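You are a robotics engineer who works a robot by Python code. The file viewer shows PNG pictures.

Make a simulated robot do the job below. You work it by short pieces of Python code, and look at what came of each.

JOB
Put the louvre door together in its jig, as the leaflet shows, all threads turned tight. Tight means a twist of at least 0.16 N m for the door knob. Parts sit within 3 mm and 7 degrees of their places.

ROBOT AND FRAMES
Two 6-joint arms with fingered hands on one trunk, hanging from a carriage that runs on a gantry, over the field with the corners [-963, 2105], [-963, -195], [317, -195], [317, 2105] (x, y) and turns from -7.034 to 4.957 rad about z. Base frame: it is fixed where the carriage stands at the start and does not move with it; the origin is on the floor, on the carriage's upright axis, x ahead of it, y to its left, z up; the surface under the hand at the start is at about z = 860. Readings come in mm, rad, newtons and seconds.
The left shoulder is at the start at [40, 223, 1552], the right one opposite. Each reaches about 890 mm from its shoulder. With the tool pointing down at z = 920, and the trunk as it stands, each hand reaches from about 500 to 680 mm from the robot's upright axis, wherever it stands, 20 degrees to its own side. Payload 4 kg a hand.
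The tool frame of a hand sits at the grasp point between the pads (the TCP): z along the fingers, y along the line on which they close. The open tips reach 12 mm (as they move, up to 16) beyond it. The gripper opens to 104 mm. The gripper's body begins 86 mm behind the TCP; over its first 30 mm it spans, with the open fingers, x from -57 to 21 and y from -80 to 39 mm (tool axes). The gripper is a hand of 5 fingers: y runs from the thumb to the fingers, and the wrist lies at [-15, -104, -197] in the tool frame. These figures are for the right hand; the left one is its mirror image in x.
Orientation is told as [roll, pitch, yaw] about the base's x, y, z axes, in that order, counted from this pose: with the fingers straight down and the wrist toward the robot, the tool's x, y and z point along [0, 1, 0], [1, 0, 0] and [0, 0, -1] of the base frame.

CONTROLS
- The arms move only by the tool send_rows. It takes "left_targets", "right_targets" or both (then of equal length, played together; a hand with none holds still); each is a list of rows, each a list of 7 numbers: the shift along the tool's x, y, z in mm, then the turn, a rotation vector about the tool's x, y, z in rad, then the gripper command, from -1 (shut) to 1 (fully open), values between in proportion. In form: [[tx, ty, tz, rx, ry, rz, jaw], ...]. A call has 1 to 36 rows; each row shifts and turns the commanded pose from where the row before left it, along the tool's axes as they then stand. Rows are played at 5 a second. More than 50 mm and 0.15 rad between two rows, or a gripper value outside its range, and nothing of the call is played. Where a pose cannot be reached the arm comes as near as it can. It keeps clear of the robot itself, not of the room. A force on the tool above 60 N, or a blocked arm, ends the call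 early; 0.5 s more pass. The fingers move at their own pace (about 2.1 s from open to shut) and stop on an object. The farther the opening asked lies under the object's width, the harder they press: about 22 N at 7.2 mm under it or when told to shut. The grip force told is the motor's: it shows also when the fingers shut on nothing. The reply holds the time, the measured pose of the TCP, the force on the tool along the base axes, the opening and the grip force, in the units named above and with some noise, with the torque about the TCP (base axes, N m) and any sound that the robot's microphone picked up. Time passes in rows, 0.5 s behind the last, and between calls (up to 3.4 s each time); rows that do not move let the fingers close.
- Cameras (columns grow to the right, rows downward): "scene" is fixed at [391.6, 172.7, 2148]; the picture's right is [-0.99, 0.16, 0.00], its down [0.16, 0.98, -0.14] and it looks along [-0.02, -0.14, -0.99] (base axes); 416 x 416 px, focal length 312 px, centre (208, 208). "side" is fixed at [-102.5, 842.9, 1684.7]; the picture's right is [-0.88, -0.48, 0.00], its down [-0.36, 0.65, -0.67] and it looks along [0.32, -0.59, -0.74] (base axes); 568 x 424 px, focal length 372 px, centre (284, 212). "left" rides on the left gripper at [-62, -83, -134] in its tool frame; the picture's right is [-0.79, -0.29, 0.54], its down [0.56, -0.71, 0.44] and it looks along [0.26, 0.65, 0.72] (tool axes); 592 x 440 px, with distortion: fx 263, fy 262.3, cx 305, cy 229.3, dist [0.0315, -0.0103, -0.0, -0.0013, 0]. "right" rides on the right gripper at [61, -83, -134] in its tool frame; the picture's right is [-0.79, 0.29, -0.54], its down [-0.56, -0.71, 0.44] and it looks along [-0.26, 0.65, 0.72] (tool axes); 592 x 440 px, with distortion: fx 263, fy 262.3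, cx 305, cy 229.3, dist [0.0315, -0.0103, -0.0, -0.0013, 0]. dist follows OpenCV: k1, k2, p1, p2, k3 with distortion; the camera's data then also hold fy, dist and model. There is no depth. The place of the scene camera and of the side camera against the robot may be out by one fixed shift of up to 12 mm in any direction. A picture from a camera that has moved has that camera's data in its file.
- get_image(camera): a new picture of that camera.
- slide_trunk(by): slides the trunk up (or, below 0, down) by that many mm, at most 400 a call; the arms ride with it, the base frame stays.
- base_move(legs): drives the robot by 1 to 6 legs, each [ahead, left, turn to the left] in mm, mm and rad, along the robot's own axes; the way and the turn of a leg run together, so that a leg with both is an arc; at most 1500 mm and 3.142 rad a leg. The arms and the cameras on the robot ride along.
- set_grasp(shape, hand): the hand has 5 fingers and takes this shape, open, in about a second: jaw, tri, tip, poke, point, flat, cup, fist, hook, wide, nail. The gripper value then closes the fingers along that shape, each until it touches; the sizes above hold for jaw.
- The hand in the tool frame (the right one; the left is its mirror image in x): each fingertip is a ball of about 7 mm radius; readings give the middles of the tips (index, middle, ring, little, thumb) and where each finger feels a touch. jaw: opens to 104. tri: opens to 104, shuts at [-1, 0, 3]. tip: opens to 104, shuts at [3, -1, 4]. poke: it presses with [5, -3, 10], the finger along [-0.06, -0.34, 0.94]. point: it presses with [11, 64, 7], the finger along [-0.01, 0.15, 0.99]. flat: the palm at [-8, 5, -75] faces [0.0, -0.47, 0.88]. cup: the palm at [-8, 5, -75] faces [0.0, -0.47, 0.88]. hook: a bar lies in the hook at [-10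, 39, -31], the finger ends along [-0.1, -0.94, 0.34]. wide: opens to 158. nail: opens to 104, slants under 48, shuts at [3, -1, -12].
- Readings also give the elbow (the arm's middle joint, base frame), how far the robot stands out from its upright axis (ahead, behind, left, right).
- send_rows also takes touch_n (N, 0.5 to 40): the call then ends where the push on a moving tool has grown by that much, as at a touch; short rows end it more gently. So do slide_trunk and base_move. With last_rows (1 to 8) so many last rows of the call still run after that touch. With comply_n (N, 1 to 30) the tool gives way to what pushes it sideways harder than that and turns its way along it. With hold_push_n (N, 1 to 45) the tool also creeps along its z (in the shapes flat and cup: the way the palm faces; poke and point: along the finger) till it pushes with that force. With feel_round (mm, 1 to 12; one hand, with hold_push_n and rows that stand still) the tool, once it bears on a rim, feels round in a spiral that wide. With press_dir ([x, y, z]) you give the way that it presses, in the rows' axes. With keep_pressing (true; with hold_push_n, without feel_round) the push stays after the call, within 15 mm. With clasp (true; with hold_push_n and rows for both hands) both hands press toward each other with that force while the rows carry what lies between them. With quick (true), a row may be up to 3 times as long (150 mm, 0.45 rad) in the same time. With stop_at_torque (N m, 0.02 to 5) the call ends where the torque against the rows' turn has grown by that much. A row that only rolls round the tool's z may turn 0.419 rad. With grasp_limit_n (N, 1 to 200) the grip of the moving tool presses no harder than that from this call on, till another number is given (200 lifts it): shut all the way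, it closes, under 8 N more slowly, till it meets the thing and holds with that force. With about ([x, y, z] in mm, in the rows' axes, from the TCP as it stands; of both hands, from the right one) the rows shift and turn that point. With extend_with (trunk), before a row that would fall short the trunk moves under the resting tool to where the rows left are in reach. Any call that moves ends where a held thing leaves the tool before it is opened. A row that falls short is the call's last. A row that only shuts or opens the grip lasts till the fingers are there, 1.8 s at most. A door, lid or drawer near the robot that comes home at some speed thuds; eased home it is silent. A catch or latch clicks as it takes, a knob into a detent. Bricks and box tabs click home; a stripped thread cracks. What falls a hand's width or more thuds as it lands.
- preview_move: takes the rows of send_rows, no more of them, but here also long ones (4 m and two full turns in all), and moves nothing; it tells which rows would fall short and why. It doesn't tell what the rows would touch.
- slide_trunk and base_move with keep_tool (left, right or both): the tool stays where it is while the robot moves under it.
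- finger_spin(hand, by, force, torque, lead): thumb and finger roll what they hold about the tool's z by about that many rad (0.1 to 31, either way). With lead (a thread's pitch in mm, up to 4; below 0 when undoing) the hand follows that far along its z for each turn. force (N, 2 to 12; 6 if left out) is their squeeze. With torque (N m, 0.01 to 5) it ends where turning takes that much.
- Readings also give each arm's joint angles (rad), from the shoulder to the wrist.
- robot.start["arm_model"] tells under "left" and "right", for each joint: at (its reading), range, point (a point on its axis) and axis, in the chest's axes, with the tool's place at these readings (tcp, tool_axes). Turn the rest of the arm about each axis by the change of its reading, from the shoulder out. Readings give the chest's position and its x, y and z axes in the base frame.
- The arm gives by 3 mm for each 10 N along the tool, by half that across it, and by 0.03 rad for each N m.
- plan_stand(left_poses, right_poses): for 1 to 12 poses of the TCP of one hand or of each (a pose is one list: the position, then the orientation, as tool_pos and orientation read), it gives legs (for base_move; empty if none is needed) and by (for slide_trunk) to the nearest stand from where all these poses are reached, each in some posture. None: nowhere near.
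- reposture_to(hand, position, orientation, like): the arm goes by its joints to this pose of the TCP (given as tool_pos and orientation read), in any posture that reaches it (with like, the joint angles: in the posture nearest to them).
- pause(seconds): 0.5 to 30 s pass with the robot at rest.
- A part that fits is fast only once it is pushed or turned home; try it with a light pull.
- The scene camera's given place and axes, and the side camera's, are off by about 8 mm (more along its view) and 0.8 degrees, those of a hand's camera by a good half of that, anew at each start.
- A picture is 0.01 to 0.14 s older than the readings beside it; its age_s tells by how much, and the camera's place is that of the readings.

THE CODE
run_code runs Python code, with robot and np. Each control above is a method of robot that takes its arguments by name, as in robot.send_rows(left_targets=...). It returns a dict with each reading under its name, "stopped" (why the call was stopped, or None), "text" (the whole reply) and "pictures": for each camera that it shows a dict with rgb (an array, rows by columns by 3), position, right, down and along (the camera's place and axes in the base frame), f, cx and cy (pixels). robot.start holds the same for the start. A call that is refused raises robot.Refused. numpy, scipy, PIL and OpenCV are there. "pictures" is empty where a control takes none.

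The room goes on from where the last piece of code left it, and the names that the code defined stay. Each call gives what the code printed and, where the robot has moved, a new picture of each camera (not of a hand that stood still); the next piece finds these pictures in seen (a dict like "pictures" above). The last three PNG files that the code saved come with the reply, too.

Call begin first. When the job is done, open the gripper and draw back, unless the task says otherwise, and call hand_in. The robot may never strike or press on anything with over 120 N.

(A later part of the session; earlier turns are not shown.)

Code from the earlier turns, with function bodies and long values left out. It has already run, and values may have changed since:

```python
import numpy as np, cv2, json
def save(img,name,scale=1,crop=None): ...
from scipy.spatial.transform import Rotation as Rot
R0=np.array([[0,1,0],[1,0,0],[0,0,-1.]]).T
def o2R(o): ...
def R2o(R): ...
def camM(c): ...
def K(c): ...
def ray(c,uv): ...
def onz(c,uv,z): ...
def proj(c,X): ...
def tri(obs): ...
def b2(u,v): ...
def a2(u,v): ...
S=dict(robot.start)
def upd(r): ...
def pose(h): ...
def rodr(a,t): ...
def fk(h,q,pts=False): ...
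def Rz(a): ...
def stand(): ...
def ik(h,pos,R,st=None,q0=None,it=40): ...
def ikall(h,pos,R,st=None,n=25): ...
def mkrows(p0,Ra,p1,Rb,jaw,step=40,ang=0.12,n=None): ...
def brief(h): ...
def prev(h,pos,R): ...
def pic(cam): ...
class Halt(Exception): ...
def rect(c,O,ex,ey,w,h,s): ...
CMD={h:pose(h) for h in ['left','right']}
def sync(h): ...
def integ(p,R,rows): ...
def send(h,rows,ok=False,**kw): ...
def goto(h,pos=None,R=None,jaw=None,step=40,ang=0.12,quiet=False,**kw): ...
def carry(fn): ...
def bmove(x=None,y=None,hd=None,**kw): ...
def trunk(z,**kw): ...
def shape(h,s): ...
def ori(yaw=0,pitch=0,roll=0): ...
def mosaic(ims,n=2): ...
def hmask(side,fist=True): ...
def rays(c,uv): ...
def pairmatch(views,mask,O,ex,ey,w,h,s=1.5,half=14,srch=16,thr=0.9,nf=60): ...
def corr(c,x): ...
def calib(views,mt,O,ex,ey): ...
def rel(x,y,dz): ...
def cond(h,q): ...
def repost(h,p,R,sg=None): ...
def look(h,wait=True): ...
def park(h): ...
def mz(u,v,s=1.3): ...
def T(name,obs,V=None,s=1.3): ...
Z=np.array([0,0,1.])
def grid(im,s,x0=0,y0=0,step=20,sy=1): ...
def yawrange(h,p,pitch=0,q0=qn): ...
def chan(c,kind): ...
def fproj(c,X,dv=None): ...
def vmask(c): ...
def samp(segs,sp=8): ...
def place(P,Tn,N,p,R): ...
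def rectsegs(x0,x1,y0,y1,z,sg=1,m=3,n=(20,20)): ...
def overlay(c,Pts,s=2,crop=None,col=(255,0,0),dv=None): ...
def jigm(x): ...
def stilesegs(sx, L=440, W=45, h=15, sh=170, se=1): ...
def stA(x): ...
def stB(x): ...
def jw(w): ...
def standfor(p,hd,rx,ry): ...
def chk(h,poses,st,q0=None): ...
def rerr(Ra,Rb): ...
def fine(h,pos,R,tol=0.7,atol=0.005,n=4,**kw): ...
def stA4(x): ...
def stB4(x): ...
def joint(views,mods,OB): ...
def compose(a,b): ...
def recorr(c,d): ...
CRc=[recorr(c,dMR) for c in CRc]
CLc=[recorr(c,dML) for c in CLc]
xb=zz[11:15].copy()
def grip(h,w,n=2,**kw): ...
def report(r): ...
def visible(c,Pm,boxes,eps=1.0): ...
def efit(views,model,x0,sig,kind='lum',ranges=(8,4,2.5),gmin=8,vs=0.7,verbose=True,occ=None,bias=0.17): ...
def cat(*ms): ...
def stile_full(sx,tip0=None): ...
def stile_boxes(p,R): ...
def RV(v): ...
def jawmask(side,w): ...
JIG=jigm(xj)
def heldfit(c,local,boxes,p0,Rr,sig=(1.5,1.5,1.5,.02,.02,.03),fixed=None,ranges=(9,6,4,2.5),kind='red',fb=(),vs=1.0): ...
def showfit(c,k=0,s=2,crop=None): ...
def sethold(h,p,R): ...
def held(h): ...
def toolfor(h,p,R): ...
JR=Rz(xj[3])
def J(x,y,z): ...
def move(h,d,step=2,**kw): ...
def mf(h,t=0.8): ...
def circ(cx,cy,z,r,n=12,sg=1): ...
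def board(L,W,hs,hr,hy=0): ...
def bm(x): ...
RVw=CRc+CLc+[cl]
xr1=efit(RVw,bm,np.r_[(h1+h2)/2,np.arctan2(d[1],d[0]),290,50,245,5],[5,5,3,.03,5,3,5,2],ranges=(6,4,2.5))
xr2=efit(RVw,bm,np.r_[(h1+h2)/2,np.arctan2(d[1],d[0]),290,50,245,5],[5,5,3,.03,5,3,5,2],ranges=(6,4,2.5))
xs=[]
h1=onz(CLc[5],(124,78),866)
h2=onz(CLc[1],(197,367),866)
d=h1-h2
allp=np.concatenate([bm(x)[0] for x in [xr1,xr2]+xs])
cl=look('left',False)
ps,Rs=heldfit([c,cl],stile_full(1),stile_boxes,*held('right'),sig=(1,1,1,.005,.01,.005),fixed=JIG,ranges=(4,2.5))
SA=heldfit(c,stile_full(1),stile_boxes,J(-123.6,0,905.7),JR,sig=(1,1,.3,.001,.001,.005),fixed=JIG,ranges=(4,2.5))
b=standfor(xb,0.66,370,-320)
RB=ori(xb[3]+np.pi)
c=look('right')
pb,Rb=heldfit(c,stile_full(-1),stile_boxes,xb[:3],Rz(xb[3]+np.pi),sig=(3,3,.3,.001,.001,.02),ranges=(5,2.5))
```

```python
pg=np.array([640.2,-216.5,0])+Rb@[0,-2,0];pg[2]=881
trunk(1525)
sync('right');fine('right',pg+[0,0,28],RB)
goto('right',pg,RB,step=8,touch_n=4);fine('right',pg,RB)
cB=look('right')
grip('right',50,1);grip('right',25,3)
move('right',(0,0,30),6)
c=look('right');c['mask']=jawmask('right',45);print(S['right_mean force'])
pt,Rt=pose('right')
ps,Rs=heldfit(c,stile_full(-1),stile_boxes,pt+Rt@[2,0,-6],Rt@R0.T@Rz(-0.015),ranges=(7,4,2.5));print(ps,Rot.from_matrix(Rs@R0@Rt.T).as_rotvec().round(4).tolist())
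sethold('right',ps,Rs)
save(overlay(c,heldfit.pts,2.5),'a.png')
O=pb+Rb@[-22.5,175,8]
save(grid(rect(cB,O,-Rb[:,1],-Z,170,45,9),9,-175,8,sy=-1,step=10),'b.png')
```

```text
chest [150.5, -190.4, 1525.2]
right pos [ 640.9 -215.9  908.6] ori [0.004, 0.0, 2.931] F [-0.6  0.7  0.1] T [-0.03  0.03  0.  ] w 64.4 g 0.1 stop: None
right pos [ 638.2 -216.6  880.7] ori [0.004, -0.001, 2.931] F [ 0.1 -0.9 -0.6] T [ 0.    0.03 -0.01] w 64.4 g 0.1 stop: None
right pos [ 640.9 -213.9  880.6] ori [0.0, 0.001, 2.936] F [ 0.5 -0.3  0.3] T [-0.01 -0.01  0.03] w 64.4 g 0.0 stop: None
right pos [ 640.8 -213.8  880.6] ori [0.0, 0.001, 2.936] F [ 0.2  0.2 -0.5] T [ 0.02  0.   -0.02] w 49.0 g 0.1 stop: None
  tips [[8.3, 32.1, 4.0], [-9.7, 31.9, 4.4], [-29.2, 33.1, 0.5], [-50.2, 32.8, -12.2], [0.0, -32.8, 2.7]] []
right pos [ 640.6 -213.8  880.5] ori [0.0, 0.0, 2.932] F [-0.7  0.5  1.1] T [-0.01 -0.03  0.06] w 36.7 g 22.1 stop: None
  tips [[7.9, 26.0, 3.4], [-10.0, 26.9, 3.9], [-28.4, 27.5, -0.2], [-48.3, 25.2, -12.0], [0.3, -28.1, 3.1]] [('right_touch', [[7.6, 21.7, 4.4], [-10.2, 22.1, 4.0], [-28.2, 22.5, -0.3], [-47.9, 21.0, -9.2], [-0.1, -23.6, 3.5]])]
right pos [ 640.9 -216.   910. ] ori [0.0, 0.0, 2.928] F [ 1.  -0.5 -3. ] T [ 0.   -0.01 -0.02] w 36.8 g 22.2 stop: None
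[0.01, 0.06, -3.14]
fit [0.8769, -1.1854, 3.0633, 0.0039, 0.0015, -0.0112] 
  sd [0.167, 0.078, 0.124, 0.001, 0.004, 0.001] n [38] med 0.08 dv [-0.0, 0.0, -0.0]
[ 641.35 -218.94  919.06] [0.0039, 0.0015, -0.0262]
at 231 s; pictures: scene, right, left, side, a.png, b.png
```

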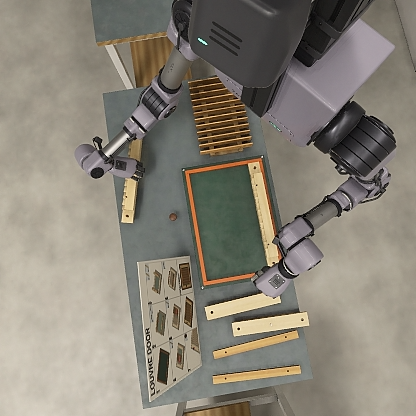

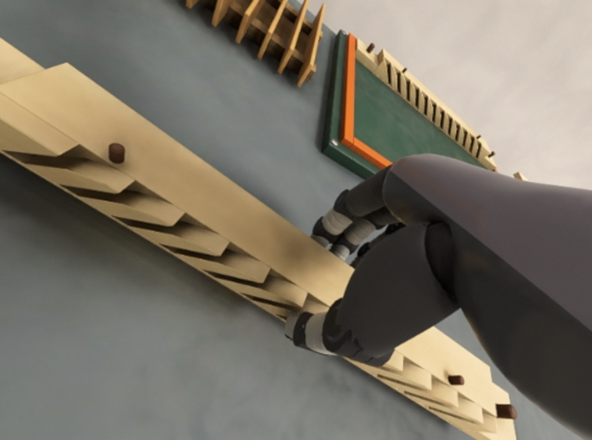

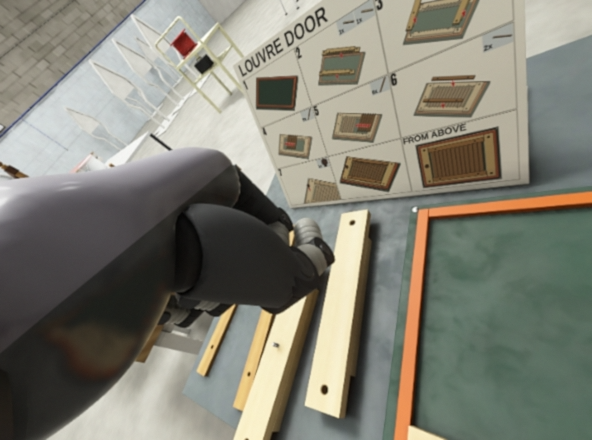

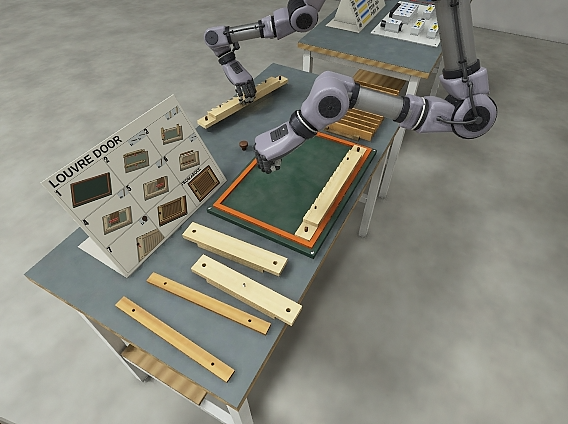

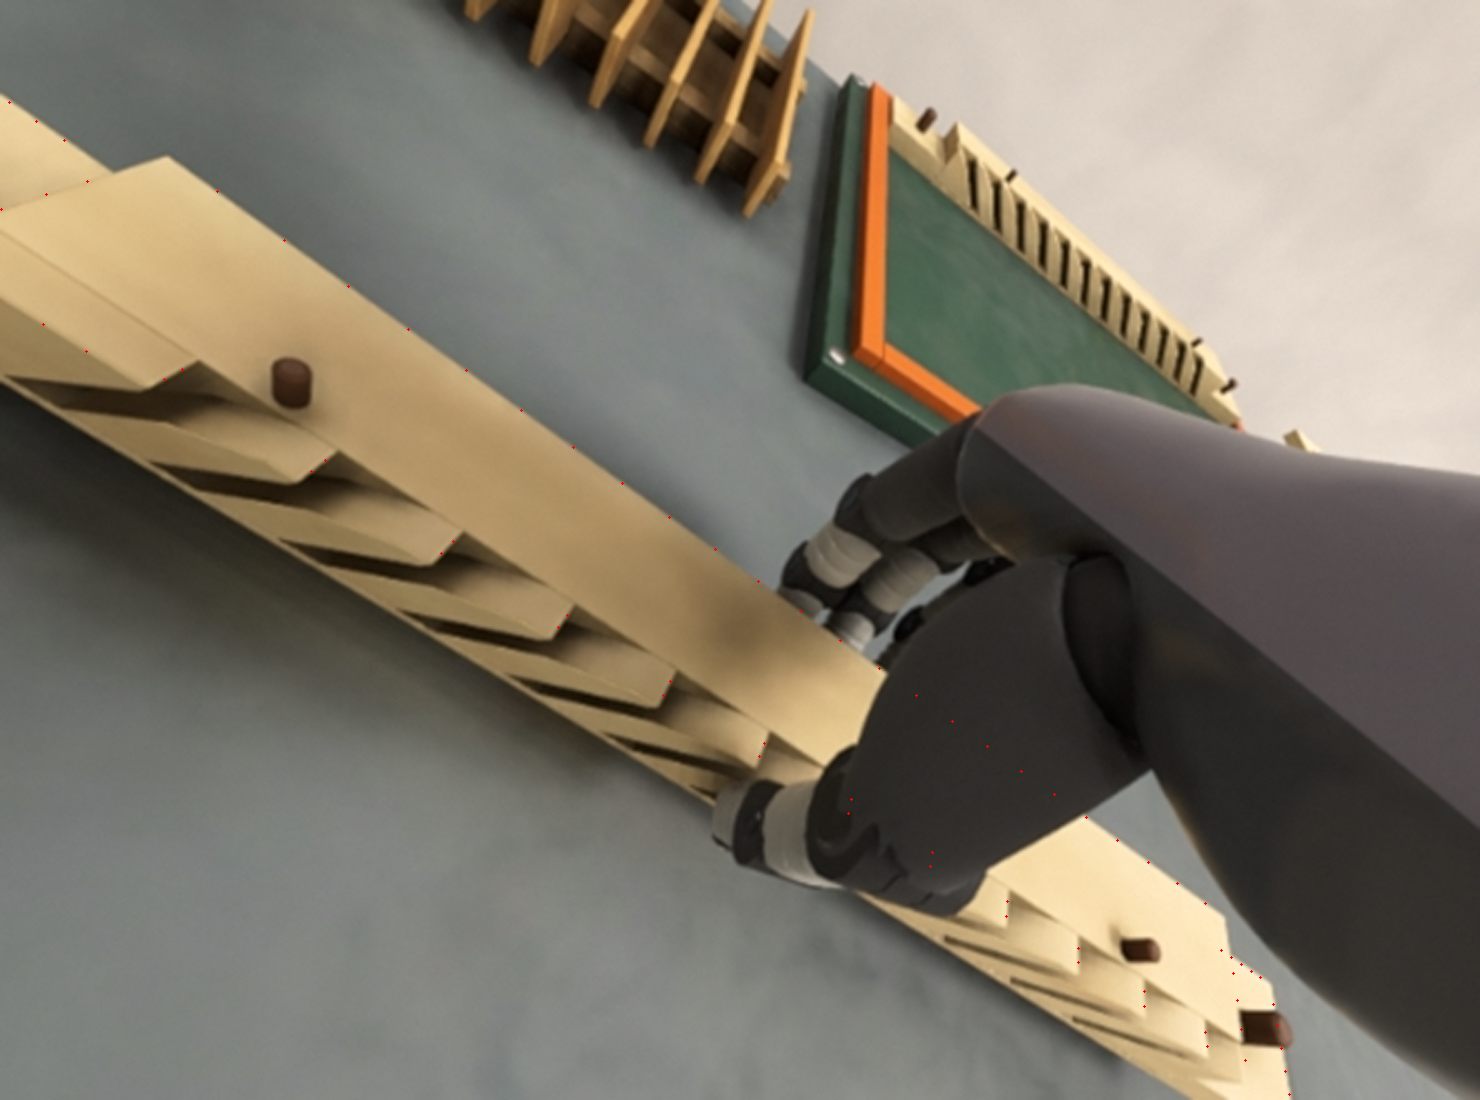

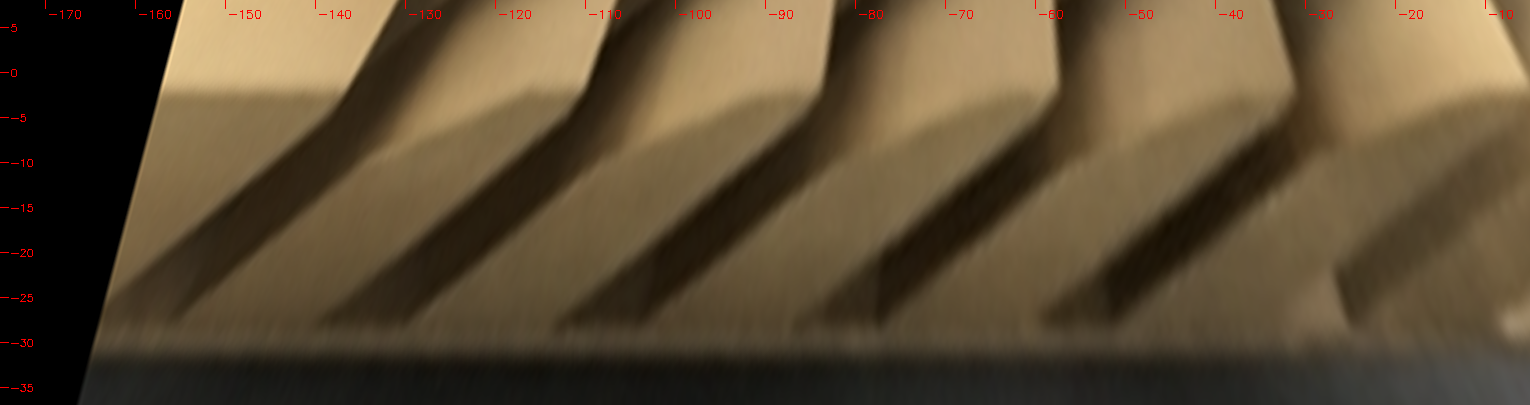

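```python
O=ps+Rs@[-22.5,170,5]
im=grid(rect(c,O,-Rs[:,1],-Rs[:,2],110,40,14),14,-170,5,sy=-1,step=10)
for k in range(-17,-6):
    for j in range(-7,1): cv2.circle(im,(int((k*10+170)*14),int((5-j*5)*14)),2,(0,255,255),-1)
save(im,'b.png')
trunk(1612)
goto('right',(600,-200,1000),ori(1.8),step=20,ang=0.06)
goto('right',rel(390,-300,-612),ori(0.66),step=20,ang=0.06)
bmove(-60,-100)
bmove(hd=0)
bmove(-40,290)
sync('right');goto('right',*toolfor('right',J(118,0,1000),JR),step=20,ang=0.06)
trunk(1550)
fine('right',*toolfor('right',J(118,0,921),JR),step=10)
sync('left');goto('left',(400,520,1060),ori(-1.1,0.1))
cl=look('left');c=look('right',False);c['mask']=jawmask('right',45)
FIX1=cat(JIG,place(*stile_full(1),*SA))
ps,Rs=heldfit([c,cl],stile_full(-1),stile_boxes,*held('right'),sig=(1,1,1,.005,.01,.005),fixed=FIX1,fb=stile_boxes(*SA),ranges=(4,2.5))
def inJ(p,R): print('in jig',JR.T@(p-J(0,0,0)),Rot.from_matrix(R@JR.T).as_rotvec().round(4).tolist())
inJ(ps,Rs)
save(np.vstack([showfit(c,0,1.7),showfit(cl,1,1.7)]),'a.png')
```

```text
chest [151.6, -189.8, 1610.7]
right pos [ 602.1 -200.2 1000. ] ori [0.001, 0.001, 1.796] F [-0.8 -0.1 -2.9] T [ 0.01 -0.02  0.  ] w 36.3 g 21.5 stop: None
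right pos [ 647.  -192.2  998.6] ori [0.002, -0.003, 0.654] F [-1.   0.4 -3.2] T [-0.06 -0.01 -0.04] w 36.0 g 21.1 stop: None
base [-57.5, -97.2, 0.66]
base [-57.5, -93.3, -0.014]
base [-44.2, 277.7, -0.009]
right pos [391.5  51.6 991.4] ori [0.004, 0.001, 0.025] F [ 0.6  0.5 -3.3] T [-0.03  0.02  0.  ] w 36.4 g 22.2 stop: None
chest [-43.2, 281.5, 1553.2]
right pos [389.1  52.3 912.4] ori [0.003, 0.001, 0.024] F [-0.9 -0.5 -3.1] T [-0.01 -0.02  0.  ] w 36.4 g 22.3 stop: None
left pos [ 400.7  520.3 1060.9] ori [0.002, 0.098, -1.105] F [ 0.6  0.5 -0.4] T [-0.02 -0.01  0.03] w 0.0 g 0.0 stop: None
fit [2.2367, -0.1107, -1.5722, 0.0174, -0.0067, -0.0173] 
  sd [0.311, 0.519, 0.431, 0.001, 0.006, 0.001] n [36, 92] med 0.12 dv [-0.4, 0.8, 0.3, -1.1, -0.6, -0.6]
in jig [118.54   0.17 919.9 ] [0.0169, -0.008, -0.0203]
at 260 s; pictures: scene, right, left, side, b.png, a.png
```

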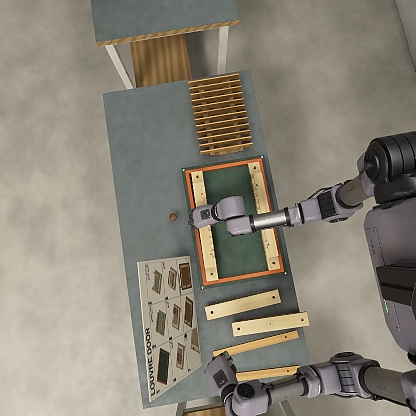

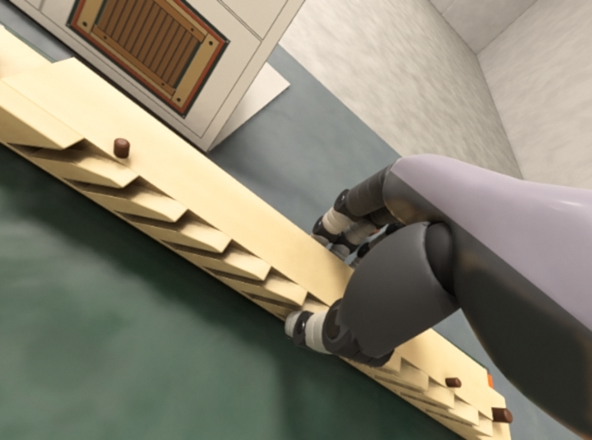

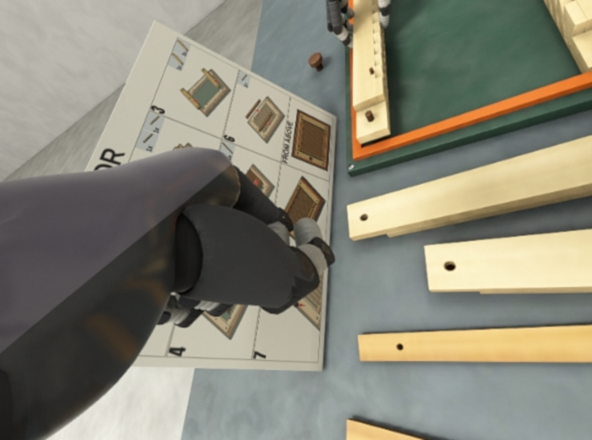

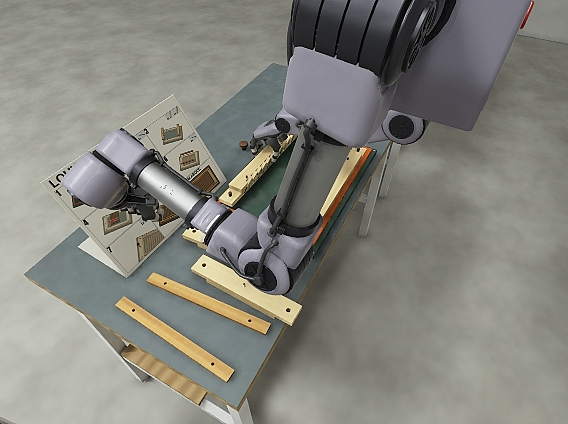

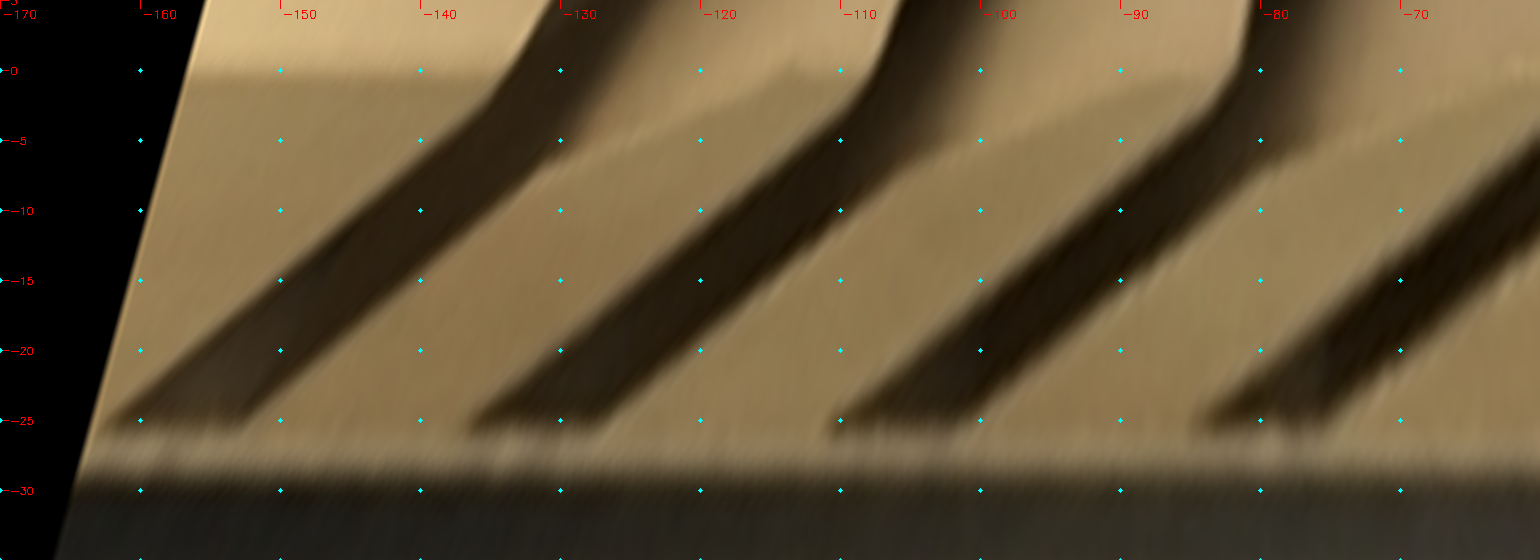

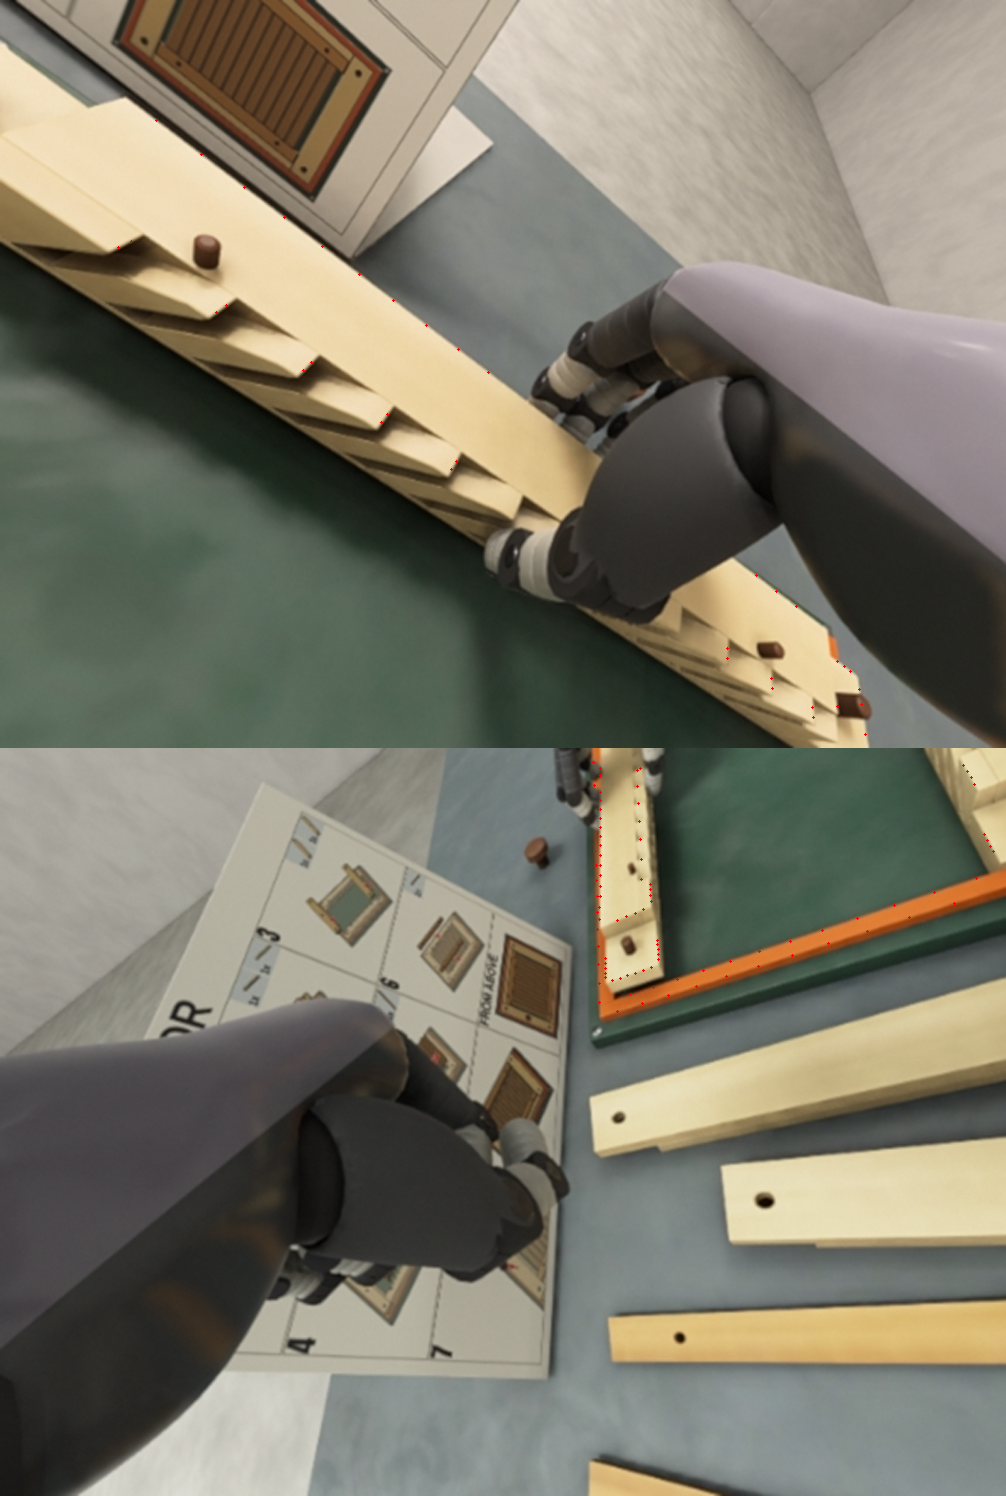

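```python
def correct(h,p_now,R_now,p_tgt,R_tgt,**kw):
    # relative move that takes the held part from its seen pose to the target
    pt,Rt=pose(h);D=R_tgt@R_now.T
    fine(h,np.array(p_tgt)+D@(pt-p_now),D@Rt,**kw)
sethold('right',ps,Rs)
correct('right',ps,Rs,J(118,0,919.5),JR,tol=0.6,atol=0.004)
cl=look('left');c=look('right',False);c['mask']=jawmask('right',45)
ps,Rs=heldfit([c,cl],stile_full(-1),stile_boxes,*held('right'),sig=(1,1,1,.005,.01,.005),fixed=FIX1,fb=stile_boxes(*SA),ranges=(4,2.5))
inJ(ps,Rs);sethold('right',ps,Rs)
```

```text
right pos [389.1  50.5 910.4] ori [-0.012, 0.015, 0.041] F [-0.3  0.2 -3.2] T [-0.01  0.01 -0.04] w 35.6 g 22.1 stop: None
fit [-1.4731, -1.0583, 0.8257, 0.0063, 0.0044, 0.0109] 
  sd [0.256, 0.493, 0.377, 0.001, 0.006, 0.001] n [42, 99] med 0.15 dv [0.5, 0.0, -0.7, -1.4, -0.8, -0.9]
in jig [117.2   -2.35 918.77] [0.0078, 0.008, 0.0076]
at 264 s; pictures: scene, side
```

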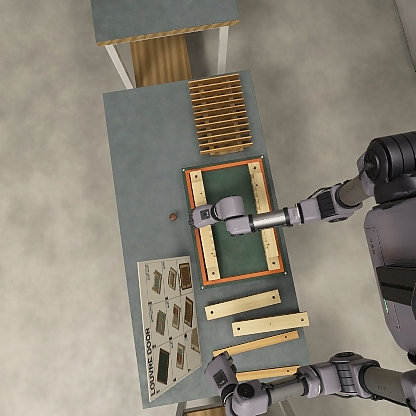

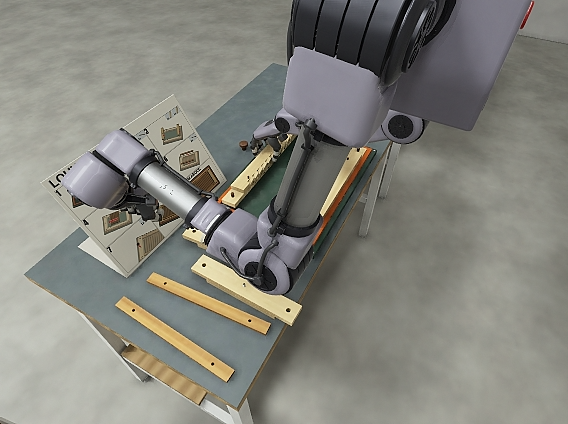

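```python
def gohold(h,p,R,**kw):
    # relative move, in the commanded frame, that takes the held part to (p,R)
    pn,Rn=held(h);pt,Rt=pose(h);D=R@Rn.T
    return goto(h,CMD[h][0]+(np.array(p)+D@(pt-pn)-pt),D@CMD[h][1],**kw)
gohold('right',J(118,3.5,922),RV([0.022,0,0])@JR,step=3)
gohold('right',J(118,3.5,915.5),RV([0.022,0,0])@JR,step=2,touch_n=2.5)
inJ(*held('right'))
move('right',(0,-7,0),0.7,touch_n=3)
print(mf('right'));inJ(*held('right'))
cl=look('left');c=look('right',False);c['mask']=jawmask('right',45)
ps,Rs=heldfit([c,cl],stile_full(-1),stile_boxes,*held('right'),sig=(1,1,1,.005,.01,.005),fixed=FIX1,fb=stile_boxes(*SA),ranges=(4,2.5))
inJ(ps,Rs);sethold('right',ps,Rs)
```

```text
right pos [388.5  56.1 916. ] ori [-0.001, 0.003, 0.036] F [ 0.3  1.  -2.4] T [-0.02 -0.03  0.  ] w 35.8 g 21.8 stop: None
right pos [389.9  55.7 905.3] ori [-0.001, 0.005, 0.036] F [ 0.4  0.3 -3.1] T [ 0.03 -0.01  0.01] w 36.1 g 22.4 stop: None
in jig [117.75   2.65 913.59] [0.0191, 0.0003, 0.0026]
right pos [391.4  52.  905.1] ori [0.002, 0.005, 0.038] F [-0.1  1.9 -2.5] T [-0.02 -0.04  0.02] w 36.1 g 22.5 stop: None
[ 0.2   2.28 -2.8 ]
in jig [119.35  -1.17 913.39] [0.0221, 0.0005, 0.0045]
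fit [0.4979, -0.5117, -0.2398, 0.0043, 0.0005, -0.0016] 
  sd [0.258, 0.47, 0.321, 0.001, 0.005, 0.001] n [44, 99] med 0.13 dv [-0.3, 0.4, -0.3, -1.3, -0.9, -1.1]
in jig [119.84  -1.69 913.15] [0.0263, 0.0009, 0.0029]
at 271 s; pictures: scene, right, side
```

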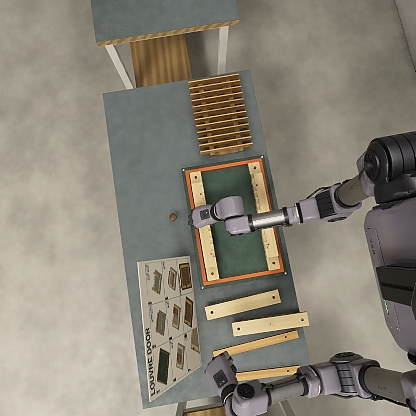

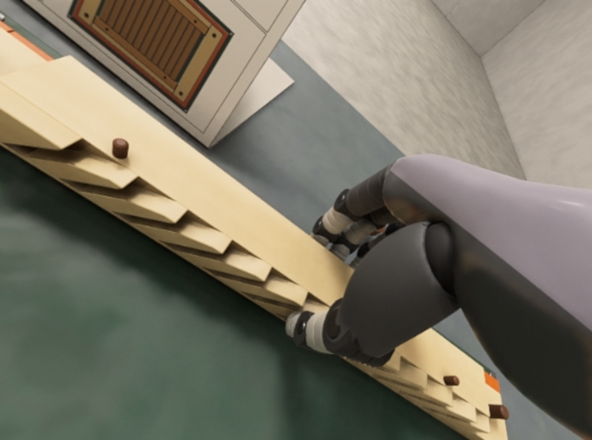

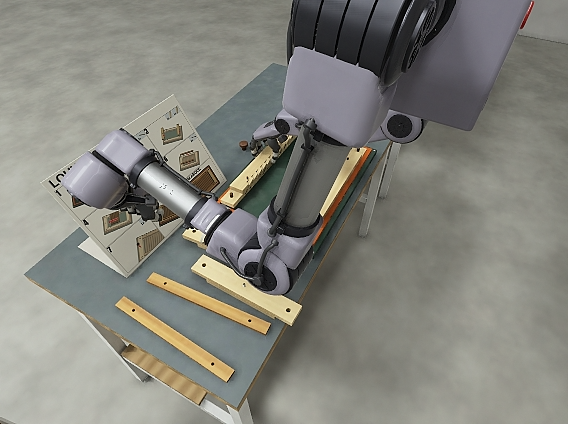

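```python
pn,Rn=held('right')
gohold('right',np.r_[pn[:2]+[0,0.5],905.6],JR,step=1,touch_n=4)
print(mf('right'));inJ(*held('right'))
if held('right')[0][2]<907.5:
    move('right',(9,0,0),1.0,touch_n=4.5)
    print(mf('right'));inJ(*held('right'))
cl=look('left');c=look('right',False);c['mask']=jawmask('right',45)
ps,Rs=heldfit([c,cl],stile_full(-1),stile_boxes,*held('right'),sig=(1,1,1,.005,.01,.005),fixed=FIX1,fb=stile_boxes(*SA),ranges=(4,2.5))
inJ(ps,Rs);sethold('right',ps,Rs)
```

```text
right pos [391.   52.  900.2] ori [-0.023, 0.006, 0.032] F [-0.4  2.7 -0.2] T [ 0.03 -0.1   0.03] w 36.0 g 22.3 stop: None
[-0.17  2.52  0.46]
in jig [119.34  -1.39 908.22] [0.0024, 0.0, -0.002]
fit [0.0834, 0.5423, -1.5245, -0.0035, 0.0023, 0.001] 
  sd [0.247, 0.419, 0.261, 0.001, 0.005, 0.001] n [55, 100] med 0.14 dv [0.2, -0.1, -0.2, -1.4, -0.7, -0.9]
in jig [119.43  -0.85 906.7 ] [-0.0011, 0.0024, -0.001]
at 274 s; pictures: scene, right, side
```

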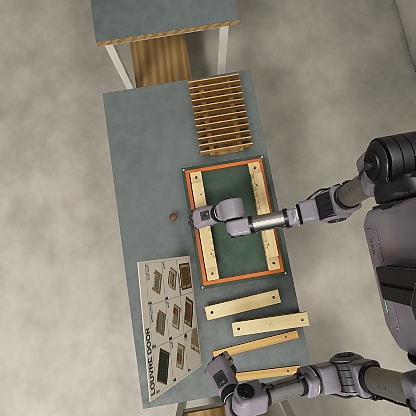

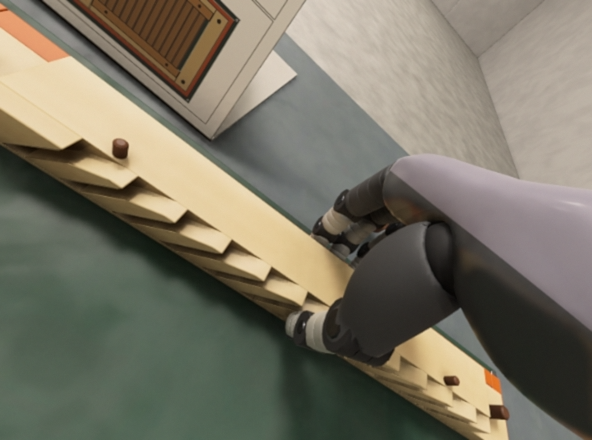

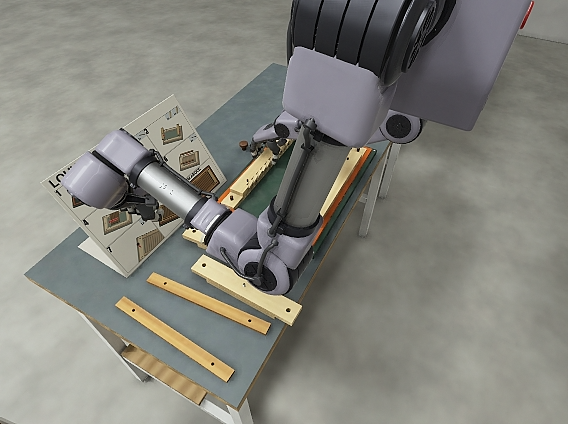

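```python
move('right',(0,1.2,0.3),1.0)
move('right',(8,0,0),1.0,touch_n=6)
print(mf('right'));inJ(*held('right'))
cl=look('left');c=look('right',False);c['mask']=jawmask('right',45)
ps,Rs=heldfit([c,cl],stile_full(-1),stile_boxes,*held('right'),sig=(1,1,1,.005,.01,.005),fixed=FIX1,fb=stile_boxes(*SA),ranges=(4,2.5))
inJ(ps,Rs);sethold('right',ps,Rs)
```

```text
right pos [391.   52.1 900.3] ori [-0.023, 0.007, 0.034] F [0.3 1.1 1.2] T [ 0.08 -0.11  0.01] w 35.6 g 22.3 stop: None
  >> stopped in row 8 (right hand): the force on the tool changed by as much as was asked; the commanded pose now lies on the row's line, as far along as the tool got
right pos [396.9  52.3 899.6] ori [-0.024, 0.009, 0.033] F [-1.4  0.  -2.3] T [ 0.   -0.01  0.  ] w 35.7 g 21.9 stop: stopped in row 8 (right hand): the force on the tool changed by as much as was asked; the commanded pose now lies on the row's line, as far along as the tool got
[-1.54  0.07 -2.21]
in jig [125.35  -0.64 906.19] [-0.0033, 0.0063, -0.001]
fit [-1.1902, -0.4761, 0.4009, 0.005, -0.0017, -0.0003] 
  sd [0.268, 0.46, 0.307, 0.001, 0.005, 0.001] n [44, 94] med 0.13 dv [0.3, -0.5, -0.8, -1.2, -0.8, -0.9]
in jig [124.17  -0.99 906.58] [-0.0023, 0.0055, -0.0013]
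at 279 s; pictures: scene, right, side
```

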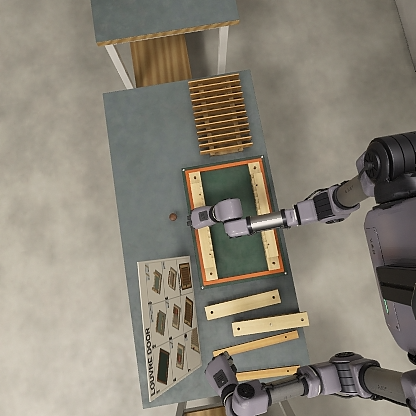

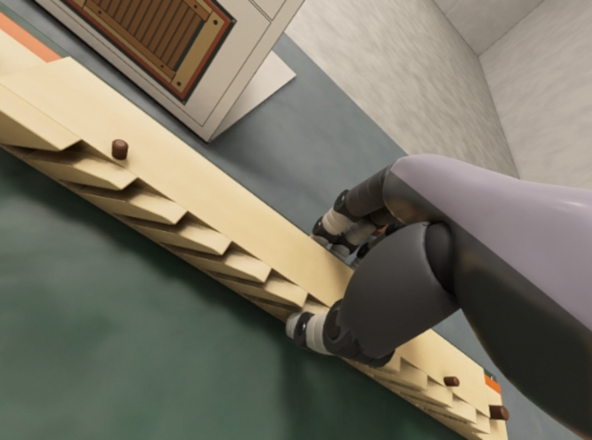

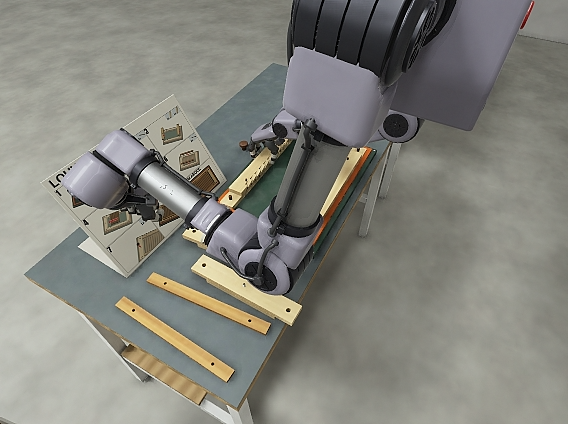

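```python
move('right',(-0.3,1.2,-0.6),1.0)
grip('right',64,2)
move('right',(0,0,40),10)
park('left')
bmove(-160,290)
FV=[]
sync('right')
for p,y,pt in [((300,20,1020),0,0.4),((280,-80,1020),0.0,0.5),((280,-20,1020),-1.0,0.4),((260,0,1020),1.2,0.3)]:
    goto('right',p,ori(y,pt));c=look('right');c['mask']=jawmask('right',64);FV.append(c)
def frame(x): return cat(JIG,place(*stile_full(1),J(x[0],x[1],x[6]),JR@Rz(x[2])),place(*stile_full(-1),J(x[3],x[4],x[6]),JR@Rz(x[5])))
def frameb(x): return stile_boxes(J(x[0],x[1],x[6]),JR@Rz(x[2]))+stile_boxes(J(x[3],x[4],x[6]),JR@Rz(x[5]))
xf=efit(FV,frame,[-123.6,0,0,123.8,0,0,905.8],[1,1,.005,1,1,.005,.5],'red',ranges=(4,2.5),occ=frameb,vs=1)
heldfit.pts=frame(xf)[0]
save(mosaic([showfit(FV[i],i,1.4) for i in range(4)]),'a.png')
```

```text
right pos [396.8  52.6 899.6] ori [-0.026, 0.006, 0.031] F [ 0.1 -0.9  0.1] T [-0.02 -0.05  0.  ] w 35.7 g 21.7 stop: None
right pos [397.3  52.2 899.2] ori [-0.026, 0.006, 0.031] F [ 0.   0.  -0.9] T [-0.02 -0.03  0.02] w 63.2 g 0.0 stop: None
  tips [[8.7, 39.9, 3.8], [-10.1, 39.1, 4.3], [-28.9, 38.6, -0.3], [-50.4, 39.4, -12.1], [0.9, -39.5, 3.0]] []
right pos [396.5  53.5 937.6] ori [-0.024, 0.008, 0.032] F [-0.2 -0.1  0.3] T [-0.01  0.01  0.01] w 62.9 g 0.1 stop: None
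left pos [ 313.9  594.3 1126.7] ori [-0.002, -0.099, -0.033] F [-0.4  0.1  0.5] T [-0.03  0.05  0.01] w 0.0 g 0.0 stop: None
base [-156.8, 292.5, -0.004]
right pos [ 297.6   18.4 1017.7] ori [-0.004, 0.404, -0.003] F [ 0.1 -0.4 -0.1] T [0.   0.01 0.01] w 62.9 g 0.0 stop: None
right pos [ 279.3  -79.4 1018.5] ori [-0.004, 0.502, -0.001] F [-0.4  0.1  0.5] T [ 0.   -0.01 -0.01] w 62.8 g 0.0 stop: None
right pos [ 279.4  -21.  1020. ] ori [-0.002, 0.396, -1.003] F [-0.3  0.1 -0.2] T [0.   0.03 0.01] w 62.8 g 0.1 stop: None
right pos [ 259.4    0.8 1019.1] ori [-0.002, 0.306, 1.199] F [ 0.2 -0.6  0.7] T [-0.03 -0.02 -0.03] w 62.8 g 0.1 stop: None
fit [-124.0625, 0.4621, -0.0006, 123.4442, -0.0357, 0.0018, 905.6456] 
  sd [0.074, 0.111, 0.0, 0.104, 0.118, 0.0, 0.126] n [82, 100, 86, 139] med 0.10 dv [-0.4, 0.6, 0.2, -0.3, 1.4, -0.2, -0.6, 0.5, -0.4]
at 298 s; pictures: scene, right, left, side, a.png
```

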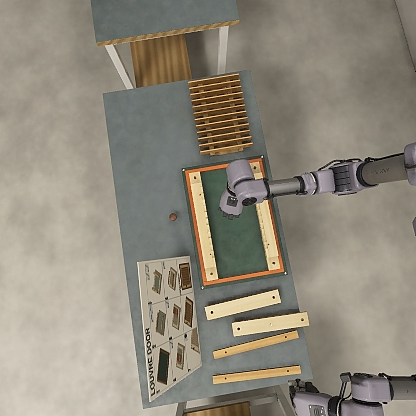

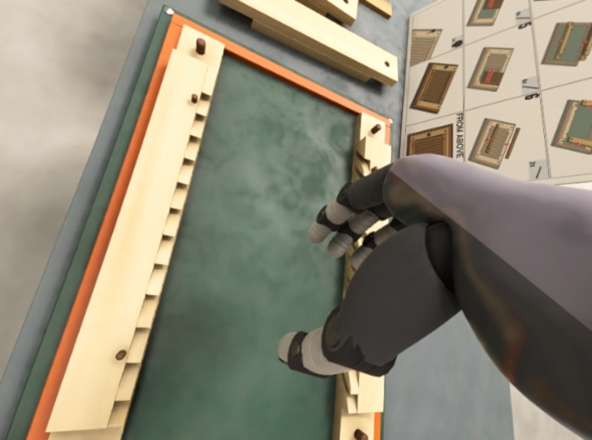

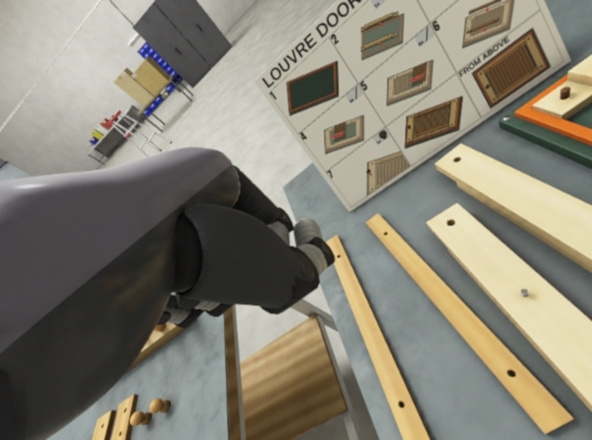

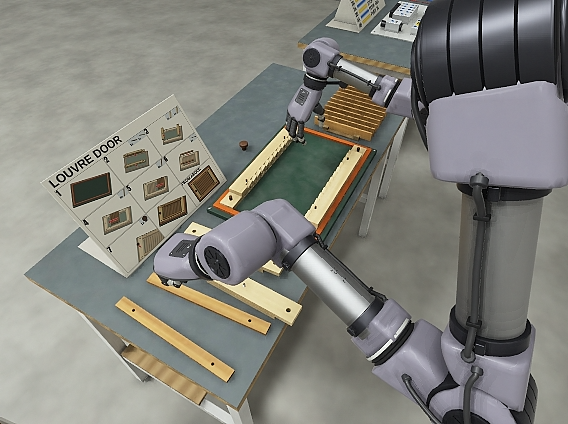

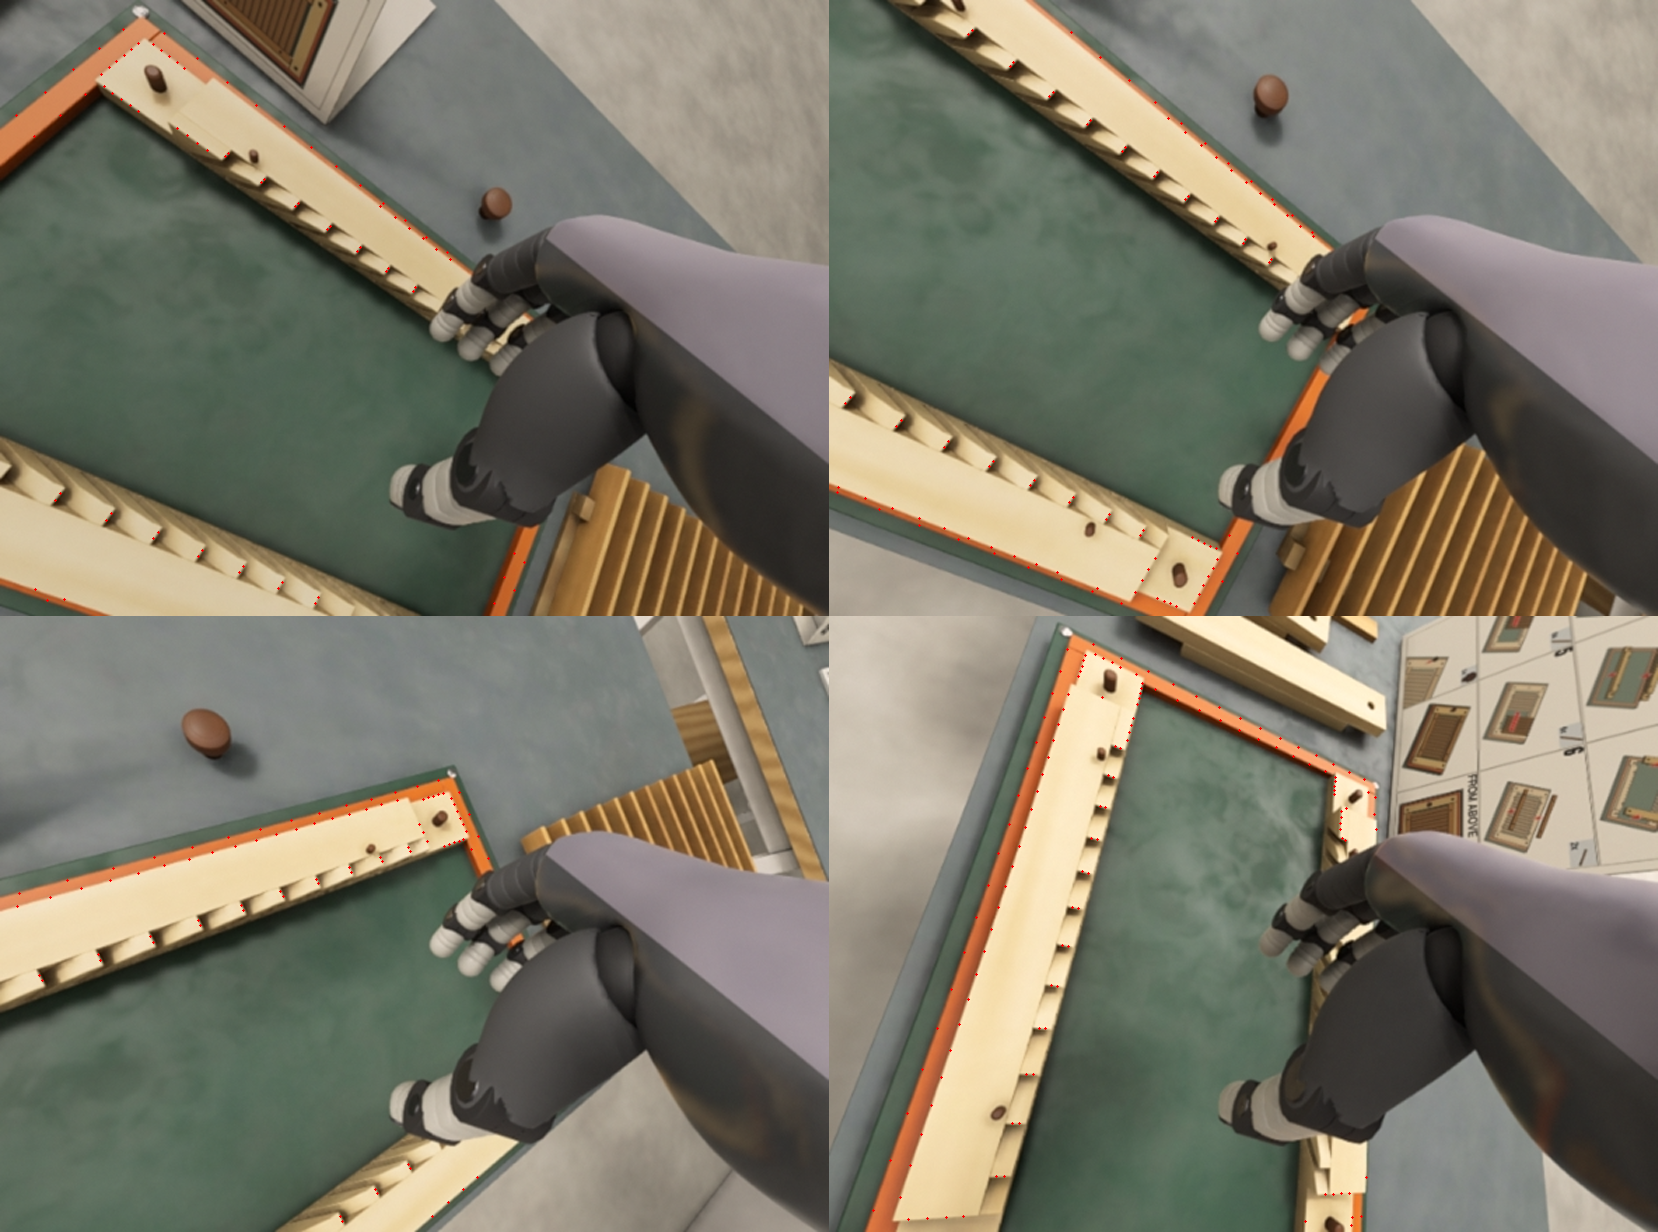

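```python
RAIL=board(292,50,247,5.25)
def rail_boxes(p,R): return [(p+R@[0,0,-7.5],R,np.array([145.8,24.8,7.3])),(p+R@[0,0,-15.],R,np.array([100.5,24.8,14.8]))]
FRAME=frame(xf);FRB=frameb(xf)
trunk(1600)
goto('right',rel(400,-300,-580),ori(stand()[2]+1.0))
b=standfor(xr1,0.5,400,-300);bmove(b[0],b[1]);bmove(*b)
RR1=ori(xr1[3]+np.pi/2)
goto('right',(xr1[0],xr1[1],990),RR1,jaw=jw(68))
trunk(1540)
c=look('right');c['mask']=jawmask('right',68)
p1,R1=heldfit(c,RAIL,rail_boxes,xr1[:3],Rz(xr1[3]),sig=(3,3,.3,.001,.001,.02),ranges=(6,4,2.5));print(p1,Rot.from_matrix(R1).as_rotvec().round(4).tolist(),xr1[:4])
save(overlay(c,heldfit.pts),'a.png')
```

```text
chest [-156.0, 294.0, 1600.1]
right pos [ 240.5   -8.3 1018.8] ori [0.002, 0.003, 0.995] F [-0.5  0.5 -0.2] T [0.01 0.   0.  ] w 62.8 g 0.0 stop: None
base [-196.0, 461.4, -0.008]
base [-207.2, 457.9, 0.506]
right pos [291.  383.3 986.6] ori [0.001, 0.002, 1.634] F [-0.1 -0.4 -0.6] T [ 0.03  0.   -0.02] w 65.8 g 0.1 stop: None
chest [-202.2, 457.2, 1541.1]
fit [-0.0468, -0.2719, -0.3974, -0.0003, -0.0, -0.0002] 
  sd [0.121, 0.112, 0.174, 0.001, 0.001, 0.001] n [49] med 0.16 dv [0.0, 0.0, 0.0]
[294.77 385.85 887.75] [-0.0003, 0.0, 0.0639] [294.82 386.12 888.15   0.06]
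at 306 s; pictures: scene, right, left, side, a.png
```

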